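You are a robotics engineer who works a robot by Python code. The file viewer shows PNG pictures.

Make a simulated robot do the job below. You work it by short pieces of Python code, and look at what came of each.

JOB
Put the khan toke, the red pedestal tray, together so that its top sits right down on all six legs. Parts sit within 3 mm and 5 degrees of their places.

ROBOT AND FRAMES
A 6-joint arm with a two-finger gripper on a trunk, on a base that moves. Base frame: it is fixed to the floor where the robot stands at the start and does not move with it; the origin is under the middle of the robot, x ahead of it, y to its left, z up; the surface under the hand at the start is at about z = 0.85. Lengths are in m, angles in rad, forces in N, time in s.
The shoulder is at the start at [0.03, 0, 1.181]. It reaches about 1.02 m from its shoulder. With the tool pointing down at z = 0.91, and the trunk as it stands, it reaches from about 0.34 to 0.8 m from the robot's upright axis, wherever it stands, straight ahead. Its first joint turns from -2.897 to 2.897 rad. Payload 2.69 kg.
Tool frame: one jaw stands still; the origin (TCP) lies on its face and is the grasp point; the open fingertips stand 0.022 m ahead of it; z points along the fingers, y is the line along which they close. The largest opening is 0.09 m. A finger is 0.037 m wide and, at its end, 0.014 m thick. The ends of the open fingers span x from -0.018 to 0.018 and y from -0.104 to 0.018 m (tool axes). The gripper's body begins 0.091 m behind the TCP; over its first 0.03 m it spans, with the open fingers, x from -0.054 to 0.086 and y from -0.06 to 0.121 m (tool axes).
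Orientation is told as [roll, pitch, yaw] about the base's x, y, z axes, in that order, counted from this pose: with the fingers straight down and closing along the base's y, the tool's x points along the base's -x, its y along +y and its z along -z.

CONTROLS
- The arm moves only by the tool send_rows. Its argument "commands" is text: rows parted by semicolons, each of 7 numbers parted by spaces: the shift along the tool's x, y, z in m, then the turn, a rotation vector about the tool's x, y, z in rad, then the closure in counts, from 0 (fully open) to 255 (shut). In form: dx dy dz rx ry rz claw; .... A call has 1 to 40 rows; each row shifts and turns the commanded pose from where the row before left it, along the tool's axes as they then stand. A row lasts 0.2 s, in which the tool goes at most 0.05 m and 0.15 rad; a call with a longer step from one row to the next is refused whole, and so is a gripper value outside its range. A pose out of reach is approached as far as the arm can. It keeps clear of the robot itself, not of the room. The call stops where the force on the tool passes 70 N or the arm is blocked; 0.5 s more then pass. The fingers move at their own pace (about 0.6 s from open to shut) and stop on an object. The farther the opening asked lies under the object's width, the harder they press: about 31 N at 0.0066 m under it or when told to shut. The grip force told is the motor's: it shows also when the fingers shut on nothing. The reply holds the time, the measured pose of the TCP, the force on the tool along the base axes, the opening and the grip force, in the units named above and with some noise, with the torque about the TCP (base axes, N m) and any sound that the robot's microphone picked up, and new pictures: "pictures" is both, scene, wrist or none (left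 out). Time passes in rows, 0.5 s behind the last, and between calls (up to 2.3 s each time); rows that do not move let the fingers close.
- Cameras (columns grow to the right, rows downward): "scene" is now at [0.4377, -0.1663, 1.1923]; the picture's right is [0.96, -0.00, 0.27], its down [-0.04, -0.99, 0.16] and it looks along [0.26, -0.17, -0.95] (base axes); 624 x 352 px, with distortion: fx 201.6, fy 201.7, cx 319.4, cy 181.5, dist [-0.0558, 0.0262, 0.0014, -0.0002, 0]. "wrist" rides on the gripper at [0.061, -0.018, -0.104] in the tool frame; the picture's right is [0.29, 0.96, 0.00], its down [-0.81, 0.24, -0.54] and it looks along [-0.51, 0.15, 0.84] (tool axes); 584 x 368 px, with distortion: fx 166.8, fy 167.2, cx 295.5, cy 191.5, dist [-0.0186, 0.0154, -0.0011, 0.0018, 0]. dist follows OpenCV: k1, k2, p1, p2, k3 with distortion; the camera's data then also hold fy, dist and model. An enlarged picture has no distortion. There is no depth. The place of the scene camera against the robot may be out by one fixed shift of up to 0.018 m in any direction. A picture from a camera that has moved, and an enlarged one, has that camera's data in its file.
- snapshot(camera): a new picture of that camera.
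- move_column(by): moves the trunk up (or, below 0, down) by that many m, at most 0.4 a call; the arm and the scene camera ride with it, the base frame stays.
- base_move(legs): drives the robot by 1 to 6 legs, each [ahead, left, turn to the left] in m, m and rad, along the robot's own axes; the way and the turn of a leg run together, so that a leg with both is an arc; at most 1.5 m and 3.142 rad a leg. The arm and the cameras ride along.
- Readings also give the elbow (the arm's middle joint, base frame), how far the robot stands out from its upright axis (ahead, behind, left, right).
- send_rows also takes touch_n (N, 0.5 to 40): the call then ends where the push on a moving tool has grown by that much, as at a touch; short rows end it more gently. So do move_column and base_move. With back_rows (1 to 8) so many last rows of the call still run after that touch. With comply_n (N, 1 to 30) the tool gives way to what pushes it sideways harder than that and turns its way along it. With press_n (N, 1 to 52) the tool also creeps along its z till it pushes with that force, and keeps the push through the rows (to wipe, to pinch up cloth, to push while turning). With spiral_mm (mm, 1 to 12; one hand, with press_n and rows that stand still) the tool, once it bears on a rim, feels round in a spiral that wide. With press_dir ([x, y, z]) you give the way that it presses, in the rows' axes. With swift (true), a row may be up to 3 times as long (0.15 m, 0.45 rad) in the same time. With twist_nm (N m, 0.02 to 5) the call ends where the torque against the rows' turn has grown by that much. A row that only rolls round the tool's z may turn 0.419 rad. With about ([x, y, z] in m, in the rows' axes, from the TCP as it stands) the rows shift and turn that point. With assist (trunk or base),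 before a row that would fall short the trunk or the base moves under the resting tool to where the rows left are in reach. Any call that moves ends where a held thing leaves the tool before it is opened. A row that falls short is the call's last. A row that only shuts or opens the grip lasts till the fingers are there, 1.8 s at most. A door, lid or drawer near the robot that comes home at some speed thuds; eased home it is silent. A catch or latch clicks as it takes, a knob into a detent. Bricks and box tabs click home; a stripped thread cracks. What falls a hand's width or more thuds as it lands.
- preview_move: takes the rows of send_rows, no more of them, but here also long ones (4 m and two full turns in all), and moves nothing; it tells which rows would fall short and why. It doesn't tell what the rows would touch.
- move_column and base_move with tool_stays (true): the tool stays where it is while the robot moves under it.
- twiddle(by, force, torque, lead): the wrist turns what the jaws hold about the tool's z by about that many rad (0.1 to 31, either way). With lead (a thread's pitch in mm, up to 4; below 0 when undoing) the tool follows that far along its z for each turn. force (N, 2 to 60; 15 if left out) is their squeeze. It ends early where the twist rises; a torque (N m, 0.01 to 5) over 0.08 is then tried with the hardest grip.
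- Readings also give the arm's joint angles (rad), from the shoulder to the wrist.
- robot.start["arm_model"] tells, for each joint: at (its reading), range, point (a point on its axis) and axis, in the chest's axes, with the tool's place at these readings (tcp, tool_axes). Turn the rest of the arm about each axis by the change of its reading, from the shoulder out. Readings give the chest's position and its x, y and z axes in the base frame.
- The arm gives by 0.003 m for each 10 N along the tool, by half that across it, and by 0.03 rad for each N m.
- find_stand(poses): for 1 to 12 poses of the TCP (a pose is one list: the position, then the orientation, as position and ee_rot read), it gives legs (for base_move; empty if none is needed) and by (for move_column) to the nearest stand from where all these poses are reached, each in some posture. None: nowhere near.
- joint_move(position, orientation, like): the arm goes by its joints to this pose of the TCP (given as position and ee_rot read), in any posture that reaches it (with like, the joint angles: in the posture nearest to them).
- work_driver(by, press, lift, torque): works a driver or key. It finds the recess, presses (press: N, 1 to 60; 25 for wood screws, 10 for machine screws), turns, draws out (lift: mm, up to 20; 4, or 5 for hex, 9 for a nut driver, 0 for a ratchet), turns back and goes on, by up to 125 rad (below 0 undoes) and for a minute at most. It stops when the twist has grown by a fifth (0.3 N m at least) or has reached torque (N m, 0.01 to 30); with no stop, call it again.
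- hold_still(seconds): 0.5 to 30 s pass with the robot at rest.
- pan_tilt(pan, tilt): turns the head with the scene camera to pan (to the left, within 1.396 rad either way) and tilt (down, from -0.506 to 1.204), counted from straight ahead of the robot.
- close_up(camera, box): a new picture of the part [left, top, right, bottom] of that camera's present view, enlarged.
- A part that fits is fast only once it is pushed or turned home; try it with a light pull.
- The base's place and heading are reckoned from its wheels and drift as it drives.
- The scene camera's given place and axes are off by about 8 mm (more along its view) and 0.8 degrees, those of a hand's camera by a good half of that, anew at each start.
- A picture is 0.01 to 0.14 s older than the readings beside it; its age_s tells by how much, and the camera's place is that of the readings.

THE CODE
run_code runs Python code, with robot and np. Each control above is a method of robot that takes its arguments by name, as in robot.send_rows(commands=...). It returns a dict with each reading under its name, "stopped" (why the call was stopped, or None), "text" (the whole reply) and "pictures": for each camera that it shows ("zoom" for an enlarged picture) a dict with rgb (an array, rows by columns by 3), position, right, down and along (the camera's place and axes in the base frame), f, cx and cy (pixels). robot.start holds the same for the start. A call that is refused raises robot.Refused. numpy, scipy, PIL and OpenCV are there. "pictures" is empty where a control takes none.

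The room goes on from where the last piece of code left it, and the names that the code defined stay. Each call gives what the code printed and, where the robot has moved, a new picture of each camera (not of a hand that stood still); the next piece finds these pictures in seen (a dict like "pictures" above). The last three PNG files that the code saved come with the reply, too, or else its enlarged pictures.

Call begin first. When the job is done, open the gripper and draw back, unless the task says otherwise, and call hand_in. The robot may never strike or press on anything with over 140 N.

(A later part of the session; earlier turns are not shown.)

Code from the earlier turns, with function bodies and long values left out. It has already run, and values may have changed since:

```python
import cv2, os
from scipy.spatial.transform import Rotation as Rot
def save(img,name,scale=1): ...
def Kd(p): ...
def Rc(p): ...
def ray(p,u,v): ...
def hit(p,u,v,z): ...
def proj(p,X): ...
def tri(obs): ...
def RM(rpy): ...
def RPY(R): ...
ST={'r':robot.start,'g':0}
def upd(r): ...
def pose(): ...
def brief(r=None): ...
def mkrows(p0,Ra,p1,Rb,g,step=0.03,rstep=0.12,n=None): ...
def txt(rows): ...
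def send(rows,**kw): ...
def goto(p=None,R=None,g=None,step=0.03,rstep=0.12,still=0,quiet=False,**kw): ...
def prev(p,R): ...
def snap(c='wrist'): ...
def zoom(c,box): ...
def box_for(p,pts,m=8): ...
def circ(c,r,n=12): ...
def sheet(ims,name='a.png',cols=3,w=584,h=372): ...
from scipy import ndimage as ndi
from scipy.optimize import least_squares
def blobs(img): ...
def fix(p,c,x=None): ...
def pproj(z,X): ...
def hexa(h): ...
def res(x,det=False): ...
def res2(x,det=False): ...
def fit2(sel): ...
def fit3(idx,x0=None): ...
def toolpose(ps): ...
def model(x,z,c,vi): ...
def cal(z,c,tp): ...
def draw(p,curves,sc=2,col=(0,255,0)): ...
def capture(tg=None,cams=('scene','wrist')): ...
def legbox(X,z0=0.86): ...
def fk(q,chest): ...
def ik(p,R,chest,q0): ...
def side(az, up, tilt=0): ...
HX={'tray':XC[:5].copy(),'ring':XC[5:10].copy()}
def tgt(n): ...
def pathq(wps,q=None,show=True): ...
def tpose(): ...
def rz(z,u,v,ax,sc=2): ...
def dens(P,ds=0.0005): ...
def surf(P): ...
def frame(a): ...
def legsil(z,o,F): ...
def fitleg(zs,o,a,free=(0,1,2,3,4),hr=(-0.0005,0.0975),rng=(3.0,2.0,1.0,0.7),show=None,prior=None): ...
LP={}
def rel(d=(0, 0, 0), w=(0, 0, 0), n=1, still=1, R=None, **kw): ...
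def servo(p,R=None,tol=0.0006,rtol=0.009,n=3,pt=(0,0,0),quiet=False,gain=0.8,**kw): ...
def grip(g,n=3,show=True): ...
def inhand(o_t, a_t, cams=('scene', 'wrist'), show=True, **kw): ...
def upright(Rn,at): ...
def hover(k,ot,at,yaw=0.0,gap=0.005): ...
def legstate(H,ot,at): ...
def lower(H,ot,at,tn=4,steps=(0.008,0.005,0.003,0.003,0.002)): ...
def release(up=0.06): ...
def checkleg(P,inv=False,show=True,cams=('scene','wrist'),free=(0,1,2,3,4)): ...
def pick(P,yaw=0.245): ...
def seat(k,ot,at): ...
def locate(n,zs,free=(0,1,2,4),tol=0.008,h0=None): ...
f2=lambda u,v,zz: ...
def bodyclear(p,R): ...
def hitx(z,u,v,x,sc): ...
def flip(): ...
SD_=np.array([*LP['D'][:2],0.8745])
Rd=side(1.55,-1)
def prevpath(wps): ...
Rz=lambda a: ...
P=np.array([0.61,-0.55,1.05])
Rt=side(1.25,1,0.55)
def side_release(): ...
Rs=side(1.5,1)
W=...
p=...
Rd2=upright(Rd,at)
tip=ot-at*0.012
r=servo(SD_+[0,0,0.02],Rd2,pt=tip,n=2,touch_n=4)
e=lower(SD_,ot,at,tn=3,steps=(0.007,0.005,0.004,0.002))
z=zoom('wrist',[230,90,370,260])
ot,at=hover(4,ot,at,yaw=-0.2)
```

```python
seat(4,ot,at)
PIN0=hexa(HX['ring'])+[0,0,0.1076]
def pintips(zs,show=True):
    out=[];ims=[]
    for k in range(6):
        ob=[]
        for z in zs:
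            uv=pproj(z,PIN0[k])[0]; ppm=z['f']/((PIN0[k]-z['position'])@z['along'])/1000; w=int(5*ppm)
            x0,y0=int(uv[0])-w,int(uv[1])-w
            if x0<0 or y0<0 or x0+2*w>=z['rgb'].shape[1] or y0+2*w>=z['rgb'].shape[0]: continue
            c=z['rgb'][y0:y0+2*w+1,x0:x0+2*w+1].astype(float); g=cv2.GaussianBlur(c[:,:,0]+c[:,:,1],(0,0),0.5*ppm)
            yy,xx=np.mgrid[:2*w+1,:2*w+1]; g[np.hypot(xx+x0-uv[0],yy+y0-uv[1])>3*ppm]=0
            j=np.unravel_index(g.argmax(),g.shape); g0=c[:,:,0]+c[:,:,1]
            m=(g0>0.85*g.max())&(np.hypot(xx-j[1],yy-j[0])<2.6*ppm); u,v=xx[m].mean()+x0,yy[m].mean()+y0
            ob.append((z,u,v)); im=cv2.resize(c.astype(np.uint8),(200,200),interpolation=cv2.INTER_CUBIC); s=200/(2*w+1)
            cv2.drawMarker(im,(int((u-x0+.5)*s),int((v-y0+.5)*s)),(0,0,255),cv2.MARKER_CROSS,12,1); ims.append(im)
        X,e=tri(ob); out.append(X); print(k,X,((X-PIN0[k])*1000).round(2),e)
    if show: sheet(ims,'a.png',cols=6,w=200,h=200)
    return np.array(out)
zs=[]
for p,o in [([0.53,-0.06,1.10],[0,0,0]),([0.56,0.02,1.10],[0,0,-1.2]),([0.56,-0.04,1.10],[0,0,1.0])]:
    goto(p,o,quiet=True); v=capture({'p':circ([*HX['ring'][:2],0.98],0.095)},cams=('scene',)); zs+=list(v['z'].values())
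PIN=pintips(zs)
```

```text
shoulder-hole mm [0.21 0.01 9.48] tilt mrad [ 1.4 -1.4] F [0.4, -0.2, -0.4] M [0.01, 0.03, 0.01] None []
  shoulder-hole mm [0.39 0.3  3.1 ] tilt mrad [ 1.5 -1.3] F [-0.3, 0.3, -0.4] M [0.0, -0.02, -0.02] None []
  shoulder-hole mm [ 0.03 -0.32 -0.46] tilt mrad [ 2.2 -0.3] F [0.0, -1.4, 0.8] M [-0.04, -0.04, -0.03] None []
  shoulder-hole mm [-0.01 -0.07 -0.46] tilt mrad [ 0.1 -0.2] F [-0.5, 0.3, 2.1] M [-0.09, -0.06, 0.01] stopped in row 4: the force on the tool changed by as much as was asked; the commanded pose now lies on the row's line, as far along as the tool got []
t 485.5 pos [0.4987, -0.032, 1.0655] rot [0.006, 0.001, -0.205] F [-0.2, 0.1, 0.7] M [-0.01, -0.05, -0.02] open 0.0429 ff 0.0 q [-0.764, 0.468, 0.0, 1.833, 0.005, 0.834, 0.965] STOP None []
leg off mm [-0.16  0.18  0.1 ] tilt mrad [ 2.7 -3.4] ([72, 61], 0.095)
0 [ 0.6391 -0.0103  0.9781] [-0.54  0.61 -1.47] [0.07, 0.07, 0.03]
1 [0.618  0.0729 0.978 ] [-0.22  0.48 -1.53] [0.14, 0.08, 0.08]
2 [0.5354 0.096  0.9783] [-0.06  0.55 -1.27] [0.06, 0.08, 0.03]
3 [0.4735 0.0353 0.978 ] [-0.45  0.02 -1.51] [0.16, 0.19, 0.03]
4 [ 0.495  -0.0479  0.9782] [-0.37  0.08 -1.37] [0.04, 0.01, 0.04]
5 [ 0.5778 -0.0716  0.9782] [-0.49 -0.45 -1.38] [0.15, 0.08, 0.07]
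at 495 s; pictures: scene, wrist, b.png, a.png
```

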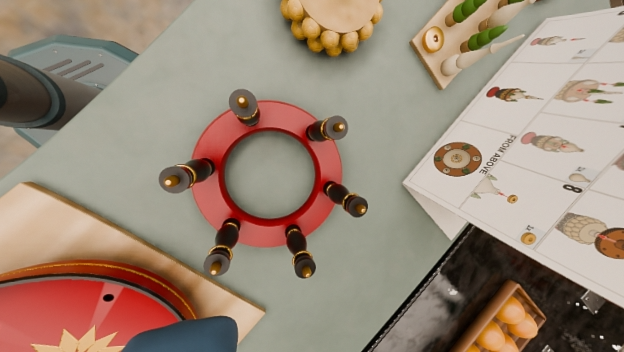

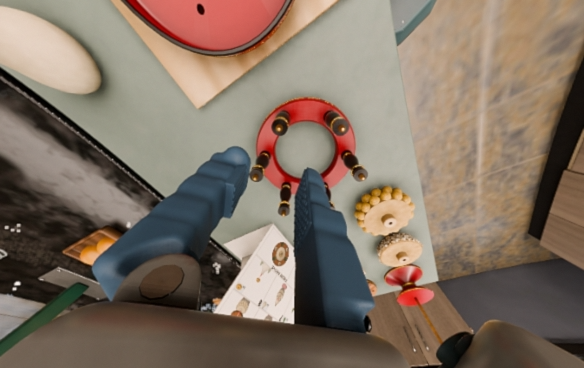

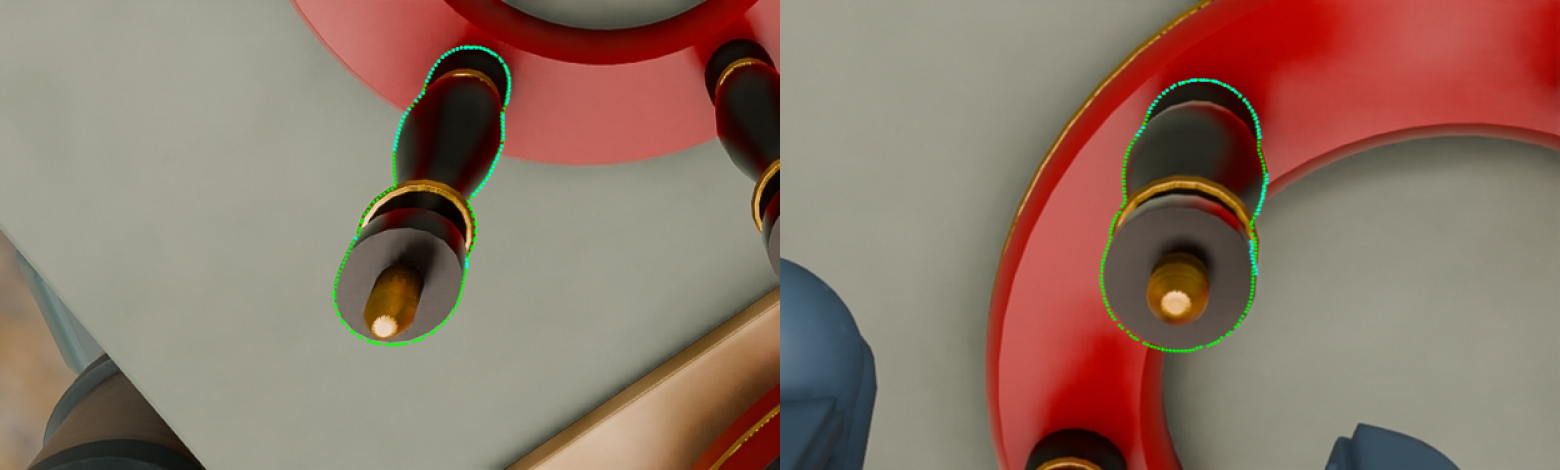

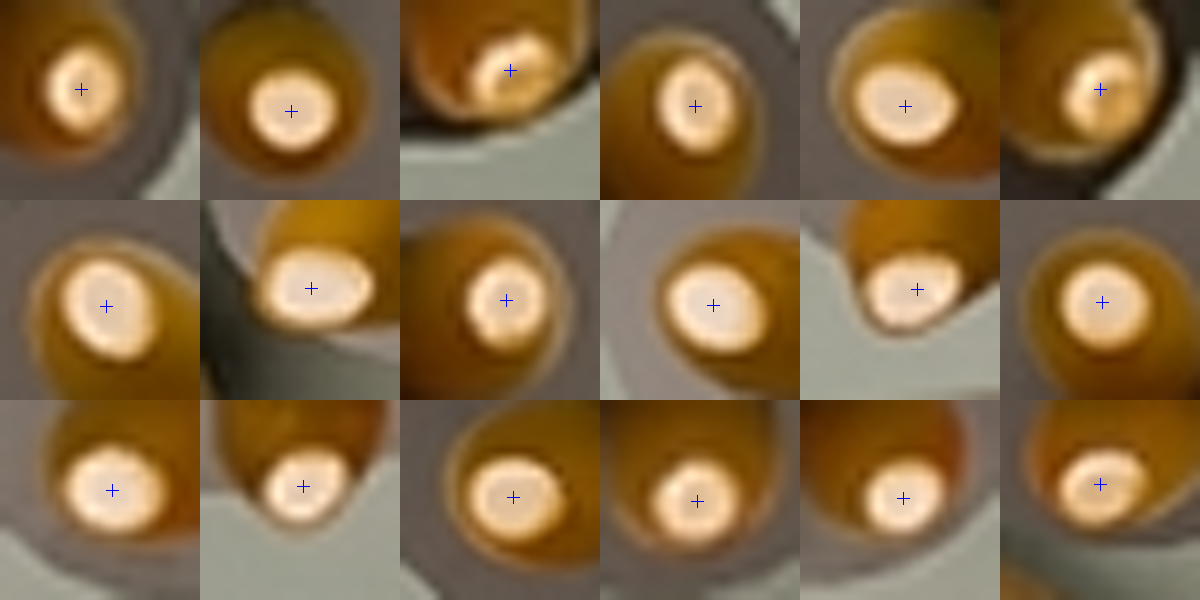

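```python
TR=HX['tray']; PHI=TR[4]-2*np.pi/3; YAW=PHI+np.pi/2; Rg=RM([0,0,YAW]); er=np.array([np.cos(PHI),np.sin(PHI),0]); C0=np.array([TR[0],TR[1],0])
goto([0.56,-0.1,1.10],[0,0,0],quiet=True)
goto(C0+er*0.125+[0,0,1.0],Rg)
et=np.array([-er[1],er[0],0])
def wallbox(e): return [C0+e*r+np.cross([0,0,1],e)*t+[0,0,zz] for r in (0.11,0.14) for t in(-0.02,0.02) for zz in (0.875,0.912)]
vt=capture({'tray':tgt('tray'),'w':wallbox(er),'f':wallbox(-er)})
HX['tray']=locate('tray',[vt['z'][(c,'tray')] for c in ('scene','wrist')]);TR=HX['tray']
cc=lambda r,zz: np.array(circ([TR[0],TR[1],zz],r,180)+[np.array([TR[0]+r,TR[1],zz])])
ims=[]
for k in [('scene','w'),('wrist','w'),('wrist','f')]:
    z=vt['z'][k]; cs=[]
    for r_,zz in((0.135,0.9095),(0.129,0.9095),(0.129,0.88),(0.12,0.88)):
        c=cc(r_,zz); c=c[((c-z['position'])@z['along'])>0.03]; uv=pproj(z,c); c=c[(abs(uv)<900).all(1)]; cs+=[[p] for p in c]
    ims.append(draw(z,cs,1.4))
sheet(ims,cols=2,w=820,h=500)
```

```text
t 500.7 pos [0.5439, -0.4185, 1.0018] rot [-0.003, -0.003, -0.513] F [0.7, -0.4, -0.1] M [-0.02, 0.0, -0.01] open 0.0429 ff 0.1 q [0.042, 0.396, 0.0, 2.199, -0.007, 0.543, 0.476] STOP None []
tray [0, 3, 5, 4, 3, 2, 4, 1, 0] [ 0.6045 -0.3092  0.8799  0.086   0.0094] rms 0.05
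at 501 s; pictures: scene, wrist, a.png
```

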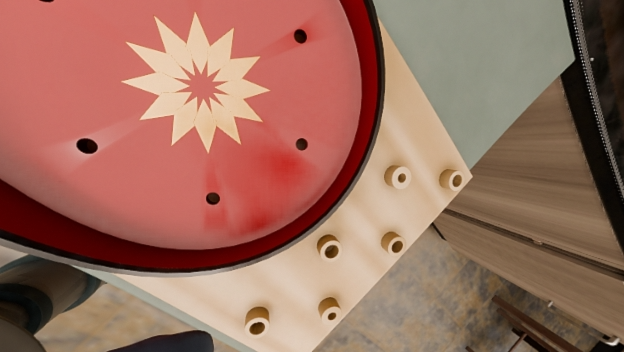

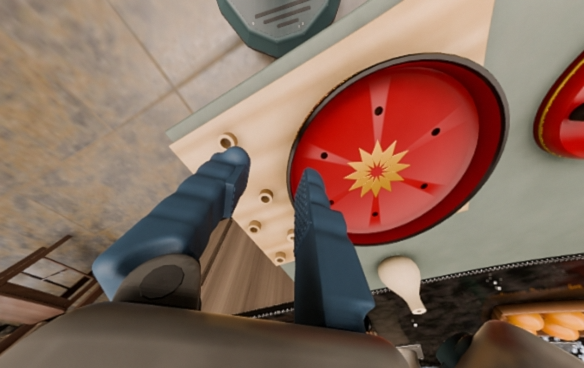

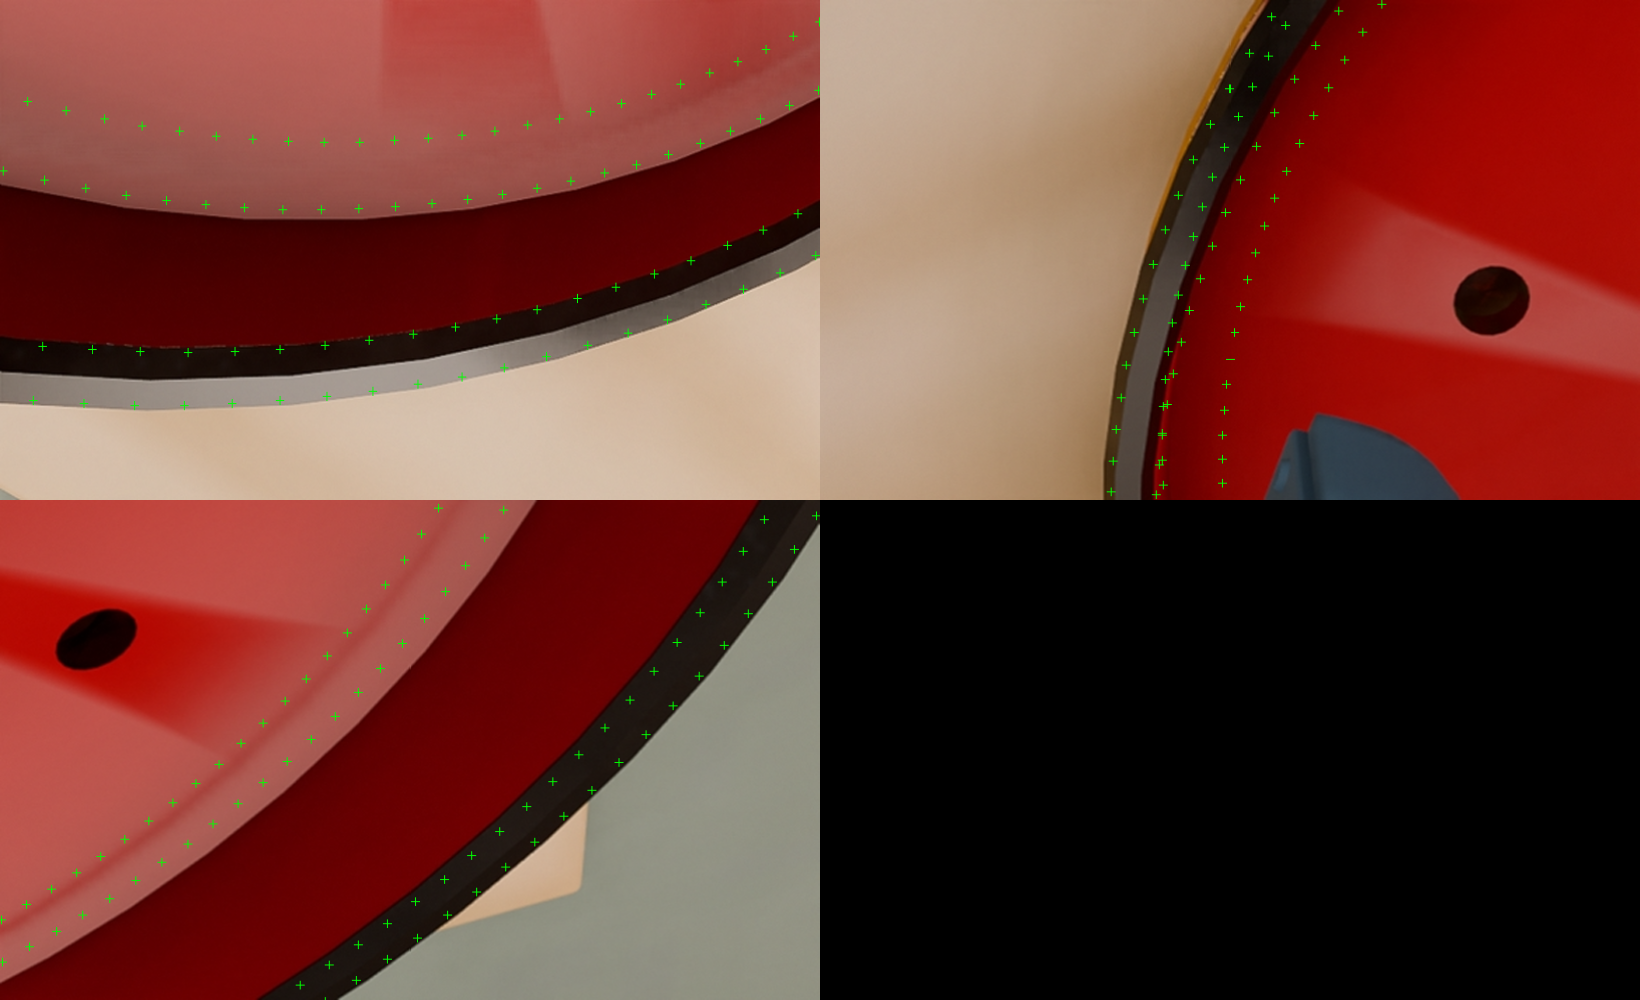

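```python
C0=np.array([TR[0],TR[1],0]); ST['g']=175
goto(C0+er*0.123+[0,0,0.95],Rg,quiet=True)
servo(C0+er*0.123+[0,0,0.945],Rg,n=2)
r=rel([0,0,-0.040],n=8,touch_n=3);brief(); assert not r['stopped']
servo(C0+er*0.1290+[0,0,0.9050],Rg,touch_n=3)
z=zoom('wrist',[220,110,380,270]); save(z['rgb'],'a.png',2)
```

```text
servo 2 [-0.13  0.64  0.16] [-3.3  1.6 -2.4] F [-0.3, 0.0, 0.0]
t 505.8 pos [0.5443, -0.4173, 0.9047] rot [0.004, 0.001, -0.513] F [0.0, -0.6, 0.0] M [0.04, 0.0, -0.03] open 0.0275 ff 0.0 q [0.042, 0.621, 0.0, 2.204, 0.01, 0.311, 0.461] STOP None []
servo 1 [-0.16 -0.36 -0.07] [-3.9  2.1 -1.8] F [-0.1, -0.3, 0.3]
at 506 s; pictures: scene, wrist, a.png
```

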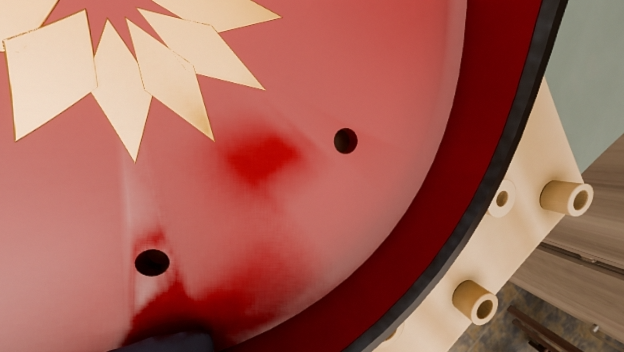

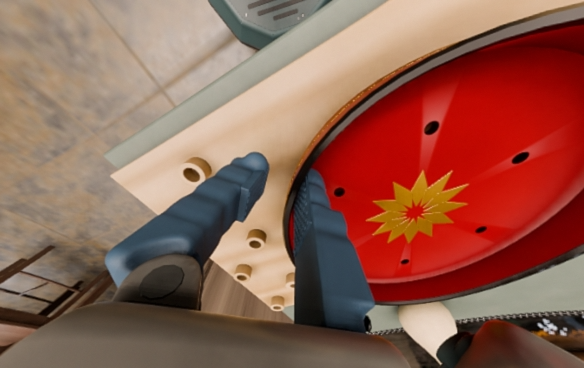

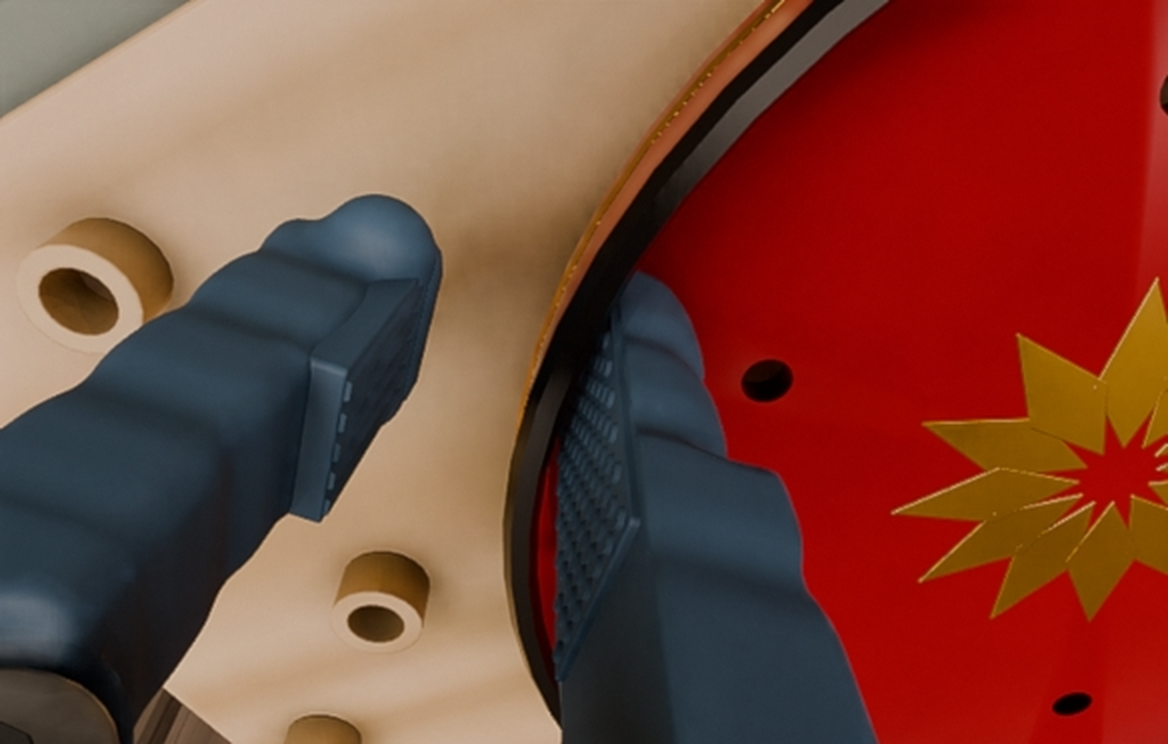

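```python
HL=np.array([[0.086*np.cos(k*np.pi/3),0.086*np.sin(k*np.pi/3),0] for k in range(6)])
def holeobs(z,X,Rw):
    ring_=X+np.array(circ([0,0,0],0.0054,24))@Rw.T; uv=pproj(z,ring_); c=uv.mean(0); ea=cv2.contourArea(uv.astype(np.float32))
    Rr=cv2.GaussianBlur(z['rgb'][:,:,0].astype(np.float32),(0,0),0.8); Hh,Ww=Rr.shape
    bg=np.percentile(Rr,60); lab,n=ndi.label(ndi.binary_fill_holes(Rr<0.62*bg)); best=None
    for i in range(1,n+1):
        ys,xs=np.nonzero(lab==i); a=len(xs)
        if not 0.7<a/ea<1.35 or xs.min()<1 or ys.min()<1 or xs.max()>Ww-2 or ys.max()>Hh-2: continue
        if abs(a/(4*np.pi*np.sqrt(np.linalg.det(np.cov(xs,ys))))-1)>0.03: continue
        d=np.hypot(xs.mean()-c[0],ys.mean()-c[1])
        if best is None or d<best[0]: best=(d,xs.mean(),ys.mean())
    return best
def trayfit(ct,Rt_,rad=0.016,show=False,still=True):
    # ct,Rt_: guess of tray floor centre and axes in tool frame
    if still: upd(robot.hold_still(seconds=0.5))
    ps=snap('scene');tp=toolpose(ps);p0,Ra=tp; c=p0+Ra@ct;Rw=Ra@Rt_; ob=[];ims=[]
    for cam in ('scene','wrist'):
        p=cal(ps if cam=='scene' else snap(cam),cam,tp); Hh,Ww=p['rgb'].shape[:2]
        for k in range(6):
            X=c+Rw@HL[k]; Xc=(X-p['position'])@Rc(p)
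            if Xc[2]<0.02 or abs(Xc[:2]/Xc[2]).max()>2: continue
            u=proj(p,X)[0]
            if not(8<u[0]<Ww-8 and 8<u[1]<Hh-8): continue
            b=box_for(p,circ(X,rad),8)
            if not b: continue
            z=cal(zoom(cam,b),cam,tp); o=holeobs(z,X,Rw); im=z['rgb'].copy()
            if o: ob.append((z,k,o[1],o[2])); cv2.drawMarker(im,(int(o[1]),int(o[2])),(0,255,0))
            ims.append(im)
    rc=np.array(circ([0,0,0],0.0054,24))
    def f(y):
        R2=Rot.from_rotvec(y[3:]).as_matrix()@Rw; out=[y*np.r_[10,10,10,1,1,1]]
        for z,k,u,v in ob:
            X=c+y[:3]+R2@HL[k]; m=cv2.moments(pproj(z,X+rc@R2.T).astype(np.float32)); uv=np.array([m['m10'],m['m01']])/m['m00'] if False else pproj(z,X)[0]+off[(id(z))]
            out.append((uv-[u,v])/z['f']*((X-z['position'])@z['along'])*1000)
        return np.concatenate(out)
    off={}
    for z,k,u,v in ob:
        X=c+Rw@HL[k]; m=cv2.moments(pproj(z,X+rc@Rw.T).astype(np.float32)); off[id(z)]=np.array([m['m10'],m['m01']])/m['m00']-pproj(z,X)[0]
    s=least_squares(f,np.zeros(6),loss='soft_l1',f_scale=0.3,x_scale=0.001); c=c+s.x[:3];Rw=Rot.from_rotvec(s.x[3:]).as_matrix()@Rw
    print('tray',[(o[0]['cam'][0],o[1]) for o in ob],'rms %.2f'%np.sqrt((s.fun[6:]**2).mean()),'c',c,'rpy mrad',(Rot.from_matrix(Rw).as_euler('xyz')*1000).round(1),'| in tool',(Ra.T@(c-p0)*1000).round(2),'normal',(Ra.T@Rw[:,2]*1000).round(1))
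    if show: sheet(ims,'b.png',cols=4,w=390,h=240)
    return Ra.T@(c-p0),Ra.T@Rw,c,Rw
p0,Ra=tpose(); ct=Ra.T@(TR[:3]-p0); Rtt=Ra.T@Rz(TR[4])
ct,Rtt,c,Rw=trayfit(ct,Rtt)
for g in (205,220,230,238,246,255): grip(g,2)
ct,Rtt,c,Rw=trayfit(ct,Rtt,show=True)
z=zoom('wrist',[220,110,380,270]); save(z['rgb'],'a.png',2)
```

```text
tray [('s', 4), ('s', 5), ('w', 0), ('w', 1), ('w', 2), ('w', 3), ('w', 4)] rms 0.12 c [ 0.604  -0.3103  0.8803] rpy mrad [-0.1  0.2 10.3] | in tool [ -0.43 127.3   25.15] normal [    0.1     3.8 -1000. ]
g 205 open 0.0175 ff 0.2 F [1.6, 1.4, 1.2] M [-0.01, 0.0, -0.01] None
g 220 open 0.0129 ff 0.0 F [-0.2, 1.3, 1.1] M [-0.01, -0.01, 0.02] None
g 230 open 0.0099 ff 0.2 F [0.2, 0.4, 0.6] M [0.0, 0.02, 0.01] None
g 238 open 0.0089 ff 21.3 F [0.5, -1.0, 0.6] M [0.08, 0.06, 0.0] None
g 246 open 0.0089 ff 30.8 F [-1.1, -1.3, -0.1] M [0.02, -0.06, 0.01] None
g 255 open 0.0089 ff 30.7 F [-0.9, -0.5, 0.3] M [0.04, -0.1, 0.02] None
tray [('s', 4), ('s', 5), ('w', 0), ('w', 1), ('w', 2), ('w', 3), ('w', 4)] rms 0.12 c [ 0.6041 -0.3105  0.8803] rpy mrad [-0.1  0.5 10.3] | in tool [ -0.45 127.5   24.59] normal [   -0.3     2.1 -1000. ]
at 512 s; pictures: scene, wrist, b.png, a.png
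```

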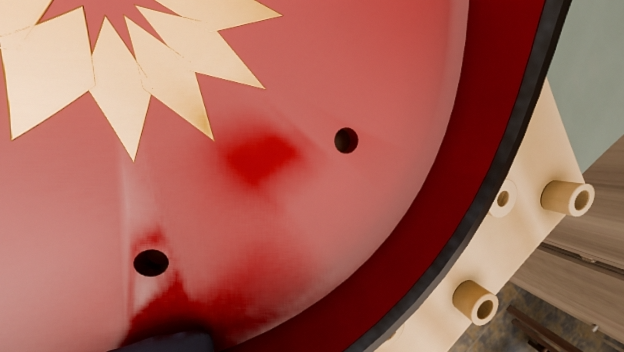

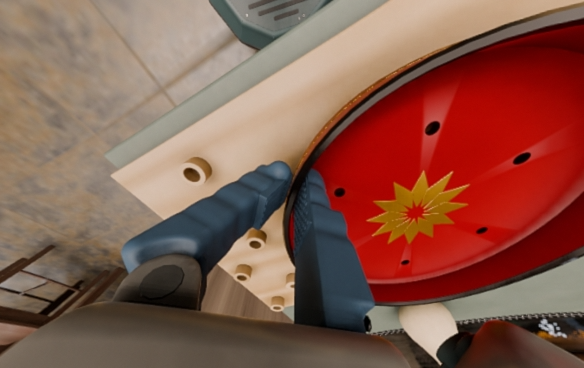

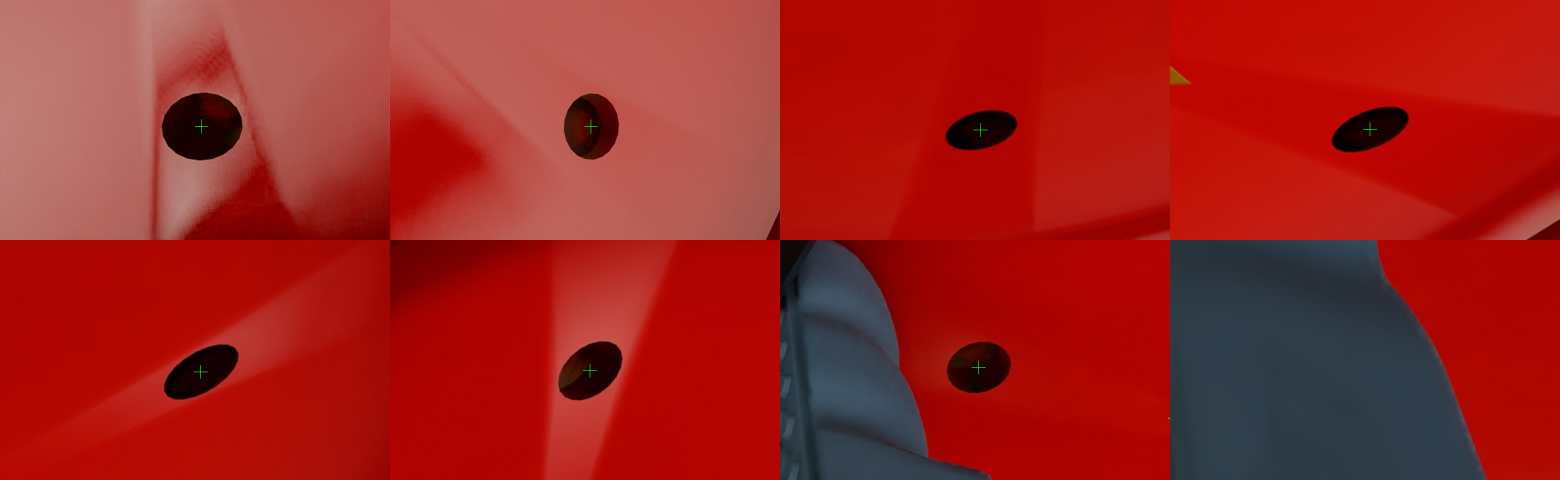

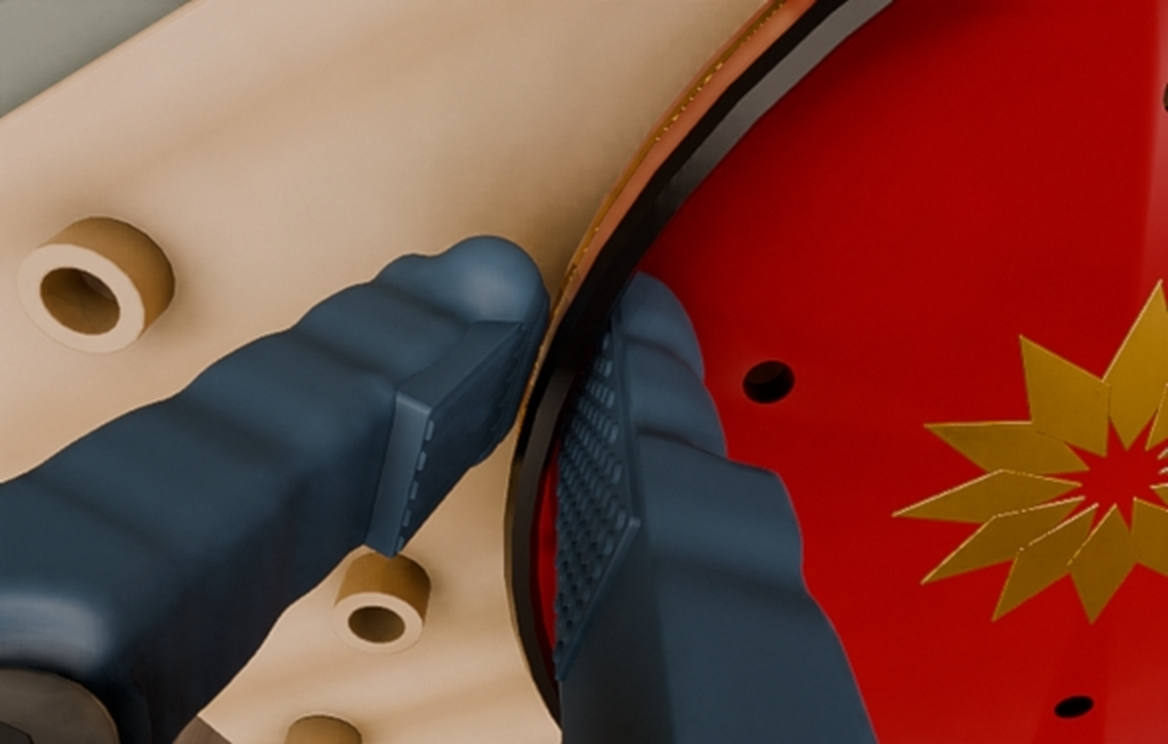

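```python
for d in (0.004,0.005,0.006):
    r=rel([0,0,d],n=4,still=5); print(r['position'],r['ee_rot'],r.get('mean force'),r['moment'],r['opening'],r['finger_force'],r['stopped'])
    ct,Rtt,c,Rw=trayfit(ct,Rtt)
```

```text
[0.5411, -0.4225, 0.9085] [-0.009, -0.001, -0.51] [-0.08, 0.02, -3.23] [-0.32, 0.14, 0.09] 0.0083 31.0 None
tray [('s', 4), ('s', 5), ('w', 0), ('w', 1), ('w', 2), ('w', 3), ('w', 4)] rms 0.12 c [ 0.6039 -0.3114  0.8817] rpy mrad [-13.7   8.5  12.7] | in tool [ -0.37 127.43  25.27] normal [   -0.1     7.3 -1000. ]
[0.5418, -0.4221, 0.9118] [-0.012, 0.0, -0.511] [-0.17, -0.35, -4.04] [-0.4, 0.27, 0.01] 0.0091 31.1 None
tray [('s', 4), ('s', 5), ('w', 0), ('w', 1), ('w', 2), ('w', 3), ('w', 4)] rms 0.12 c [ 0.6041 -0.3118  0.8856] rpy mrad [-20.1  11.6  10.2] | in tool [ -0.46 127.29  25.57] normal [    0.6     9.3 -1000. ]
[0.5421, -0.4215, 0.9194] [-0.004, 0.002, -0.519] [-0.07, 0.1, -3.78] [-0.42, 0.24, 0.02] 0.0091 30.9 None
tray [('s', 4), ('s', 5), ('w', 0), ('w', 1), ('w', 2), ('w', 3), ('w', 4)] rms 0.12 c [ 0.6047 -0.3117  0.8936] rpy mrad [-10.6   7.6   2.5] | in tool [ -0.45 127.26  25.69] normal [   0.5   10.2 -999.9]
at 520 s; pictures: scene, wrist, 964_zoom.png, 965_zoom.png, 966_zoom.png
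```

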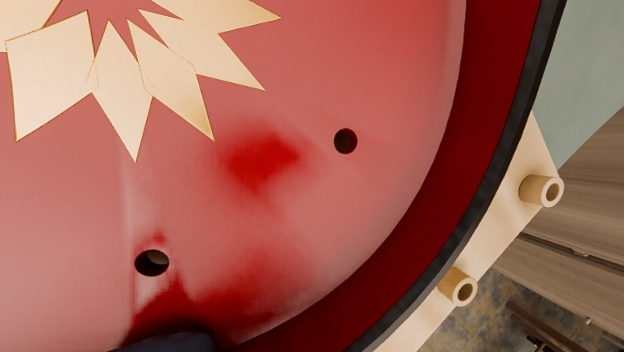

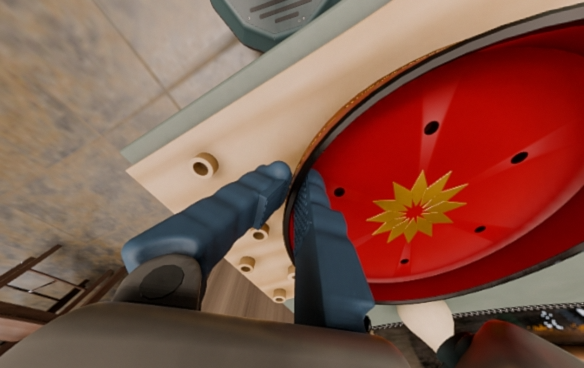

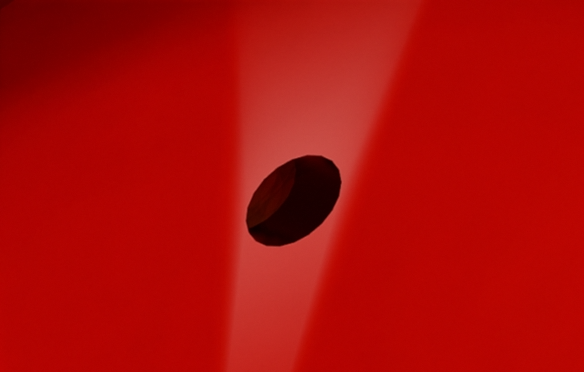

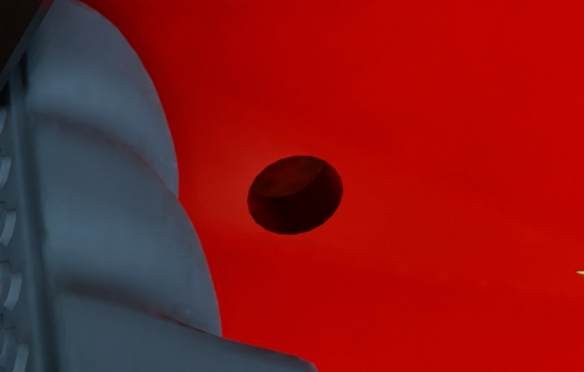

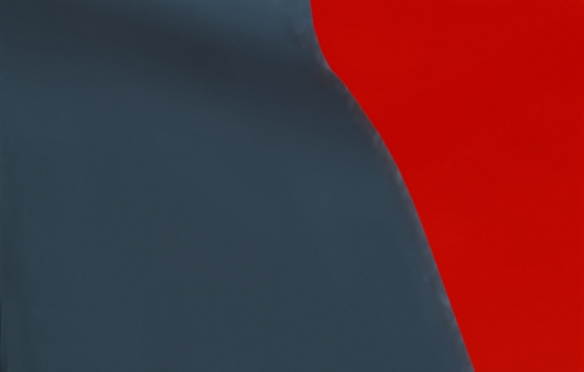

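```python
PC=PIN.mean(0); PH=np.mean([np.angle(complex(*(PIN[k]-PC)[:2])*np.exp(-1j*k*np.pi/3)) for k in range(6)]); print(PC,PH)
RW=Rz(PH)
def toolfor(cw,Rw_): R=Rw_@Rtt.T; return np.array(cw)-R@ct,R
p=pose()[0]
r=goto([p[0],p[1],1.08],None,step=0.012); assert not r['stopped']
p1,R1=toolfor([PC[0],PC[1],1.055],RW)
r=prevpath([(p1,R1),(p1-[0,0,0.07],R1)]); assert 'every row' in r['text']
r=goto(p1,R1,step=0.015,rstep=0.05); assert not r['stopped']
ct,Rtt,c,Rw=trayfit(ct,Rtt)
```

```text
[0.5565 0.0124 0.9781] -0.27180737960823825
t 522.8 pos [0.5409, -0.422, 1.0816] rot [0.001, 0.0, -0.519] F [-0.3, -0.6, -4.2] M [-0.41, 0.23, -0.01] open 0.0091 ff 31.0 q [0.054, 0.237, 0.0, 2.149, 0.002, 0.752, 0.463] STOP None []
[4, 5] every row is in reach
t 528.2 pos [0.464, -0.0752, 1.0803] rot [0.009, 0.007, -0.786] F [0.3, -0.6, -4.1] M [-0.36, 0.37, -0.01] open 0.0091 ff 30.8 q [-0.75, 0.337, 0.0, 2.004, 0.009, 0.789, 1.531] STOP None []
tray [('w', 0), ('w', 1), ('w', 2)] rms 0.00 c [0.5546 0.014  1.052 ] rpy mrad [  -9.1   12.2 -263.6] | in tool [ -0.57 126.97  27.46] normal [   0.2   23.1 -999.7]
at 529 s; pictures: scene, wrist, 979_zoom.png, 980_zoom.png, 981_zoom.png
```

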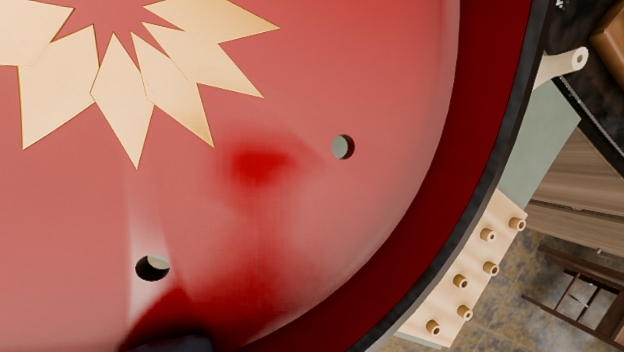

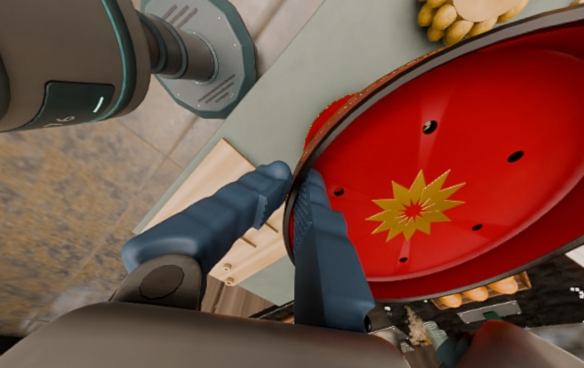

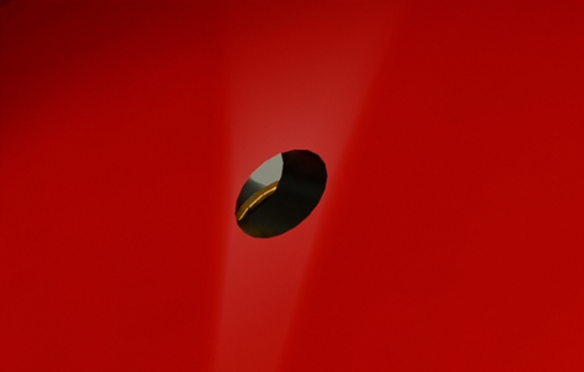

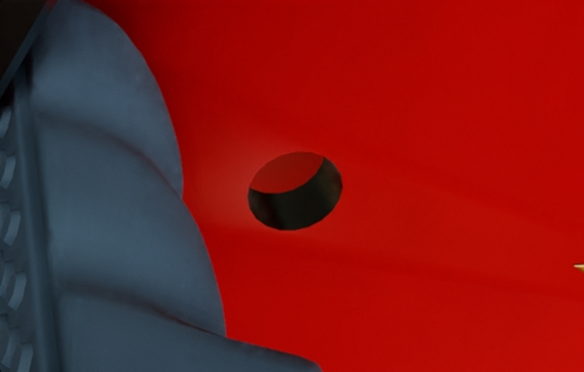

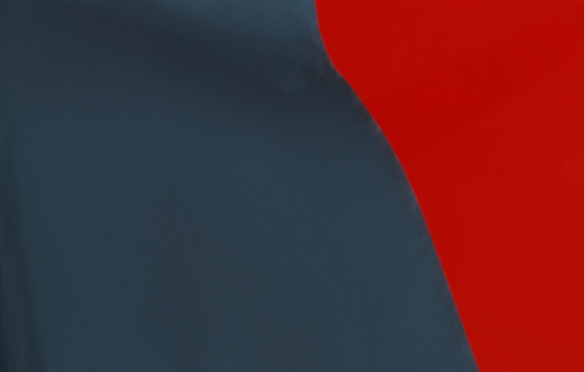

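```python
def holeobs(z,X,Rw):
    ring_=X+np.array(circ([0,0,0],0.0054,48))@Rw.T; uv=pproj(z,ring_); m=cv2.moments(uv.astype(np.float32)); c=np.array([m['m10'],m['m01']])/m['m00']
    t=np.roll(uv,-1,0)-np.roll(uv,1,0); n=np.c_[t[:,1],-t[:,0]]; n/=np.linalg.norm(n,axis=1,keepdims=True); n*=np.sign(((uv-c)*n).sum(1))[:,None]
    im=cv2.GaussianBlur(z['rgb'].astype(np.float32),(0,0),1.0)
    def smp(p): return np.stack([ndi.map_coordinates(im[:,:,i],[p[...,1],p[...,0]],order=1,mode='nearest') for i in range(3)],-1)
    def score(S,w):
        p=uv[None]+S[:,None]; o=smp(p+n*w); d=np.linalg.norm(o-smp(p-n*w),axis=-1); red=(o[...,0]>1.25*o[...,1])&(o[...,0]>90)
        return (np.minimum(d,120)*red).mean(1)
    g=np.arange(-90,91,3.); S=np.array(np.meshgrid(g,g)).reshape(2,-1).T; s0=S[score(S,4).argmax()]
    g=np.arange(-4,4.1,0.25); S=np.array(np.meshgrid(g,g)).reshape(2,-1).T+s0; sc=score(S,1.5); s0=S[sc.argmax()]
    if sc.max()<35: return None
    return (0,*(c+s0))
ct,Rtt,c,Rw=trayfit(ct,Rtt,show=True,still=False)
upd(robot.hold_still(seconds=2))
ct,Rtt,c,Rw=trayfit(ct,Rtt,show=True,still=False)
```

```text
tray [('s', 4), ('s', 5), ('w', 0), ('w', 1), ('w', 2), ('w', 3), ('w', 4)] rms 0.14 c [0.5545 0.0141 1.0519] rpy mrad [  -7.8   11.3 -265.2] | in tool [ -0.48 126.95  27.55] normal [   0.3   21.6 -999.8]
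tray [('s', 4), ('s', 5), ('w', 0), ('w', 1), ('w', 2), ('w', 3), ('w', 4)] rms 0.14 c [0.5545 0.0141 1.0519] rpy mrad [  -8.3   11.7 -265.1] | in tool [ -0.47 126.92  27.61] normal [   0.1   22.2 -999.8]
at 531 s; pictures: scene, wrist, b.png
```

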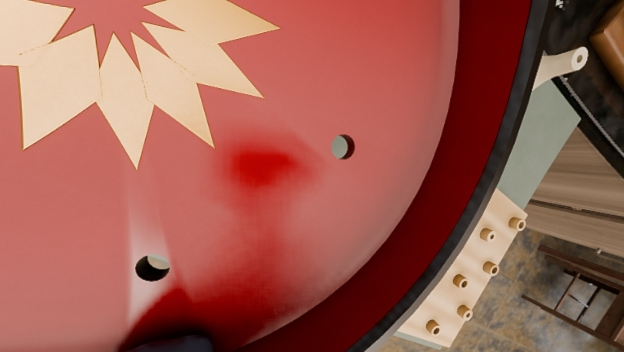

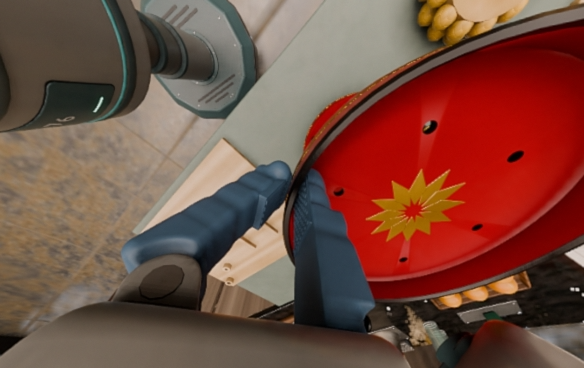

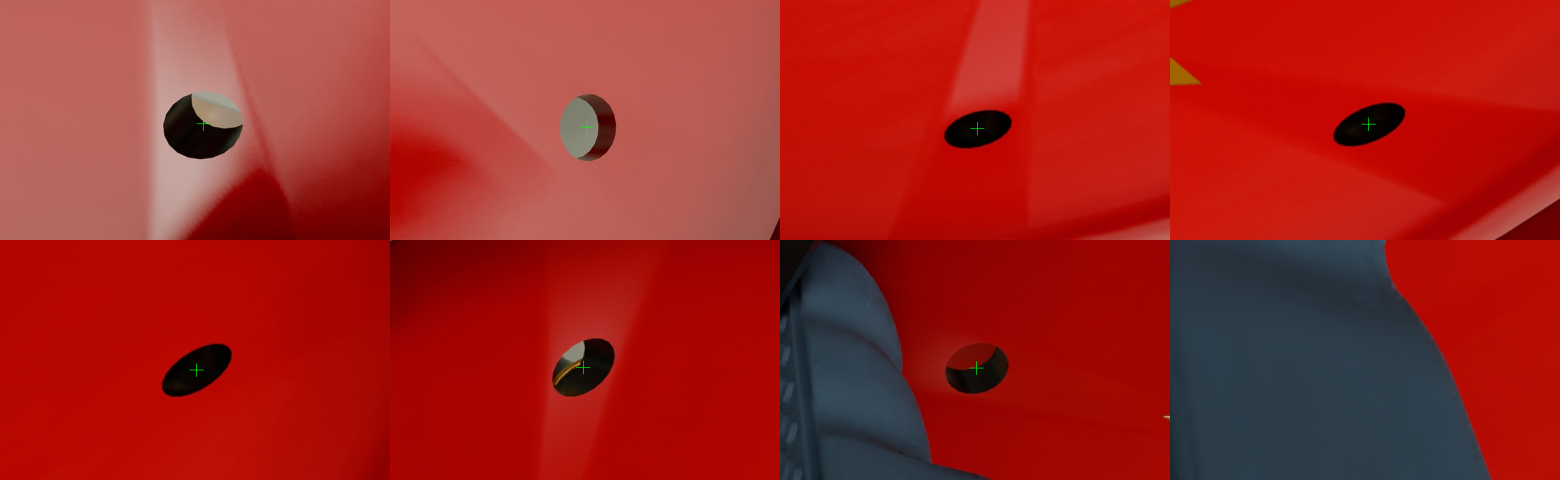

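```python
def trayerr(c,Rw):
    Hh=c+HL@Rw.T; d=(Hh-PIN)*1000
    print('  hole-pin xy',d[:,:2].round(1).tolist(),'floor over tips',d[:,2].round(1),'F',ST['r'].get('mean force') or ST['r']['wrist_force'],'M',ST['r']['moment'],ST['r']['stopped']); return d
def trayto(zf,n=4,tol=0.0006,rtol=0.007,**kw):
    global ct,Rtt,c,Rw
    servo([PC[0],PC[1],zf],RW@Rtt.T,pt=ct,n=n,tol=tol,rtol=rtol,**kw)
    ct,Rtt,c,Rw=trayfit(ct,Rtt,still=False); return trayerr(c,Rw)
d=trayto(1.015,n=2,touch_n=3)
d=trayto(1.003,touch_n=3)
```

```text
servo 2 [ 0.25  0.01 -0.93] [ 5.8  5.6 -0.9] F [-1.0, 0.1, -3.9]
tray [('s', 4), ('s', 5), ('w', 0), ('w', 1), ('w', 2), ('w', 3), ('w', 4)] rms 0.14 c [0.5562 0.0123 1.0158] rpy mrad [  -4.8   -6.4 -270.8] | in tool [ -0.48 126.86  27.73] normal [   0.1   23.1 -999.7]
  hole-pin xy [[-0.1, -0.4], [-0.5, -0.3], [-0.7, -0.4], [-0.2, 0.0], [-0.2, 0.0], [-0.1, 0.6]] floor over tips [38.3 37.7 36.9 37.2 37.7 38.3] F [-1.0, 0.1, -3.9] M [-0.35, 0.38, -0.01] None
servo 2 [ 0.17 -0.55  0.18] [-0.5 -0.8 -0.2] F [0.2, 0.6, -4.3]
tray [('s', 4), ('s', 5), ('w', 0), ('w', 1), ('w', 2), ('w', 3), ('w', 4)] rms 0.14 c [0.5563 0.0129 1.0028] rpy mrad [  -0.2    1.3 -271.6] | in tool [ -0.49 126.85  27.79] normal [  -0.    23.7 -999.7]
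  hole-pin xy [[0.0, 0.2], [-0.3, 0.3], [-0.5, 0.2], [-0.1, 0.7], [-0.1, 0.6], [-0.0, 1.2]] floor over tips [24.6 24.7 24.5 24.9 24.7 24.6] F [0.2, 0.6, -4.3] M [-0.35, 0.37, -0.01] None
at 535 s; pictures: scene, wrist, 1032_zoom.png, 1033_zoom.png, 1034_zoom.png
```

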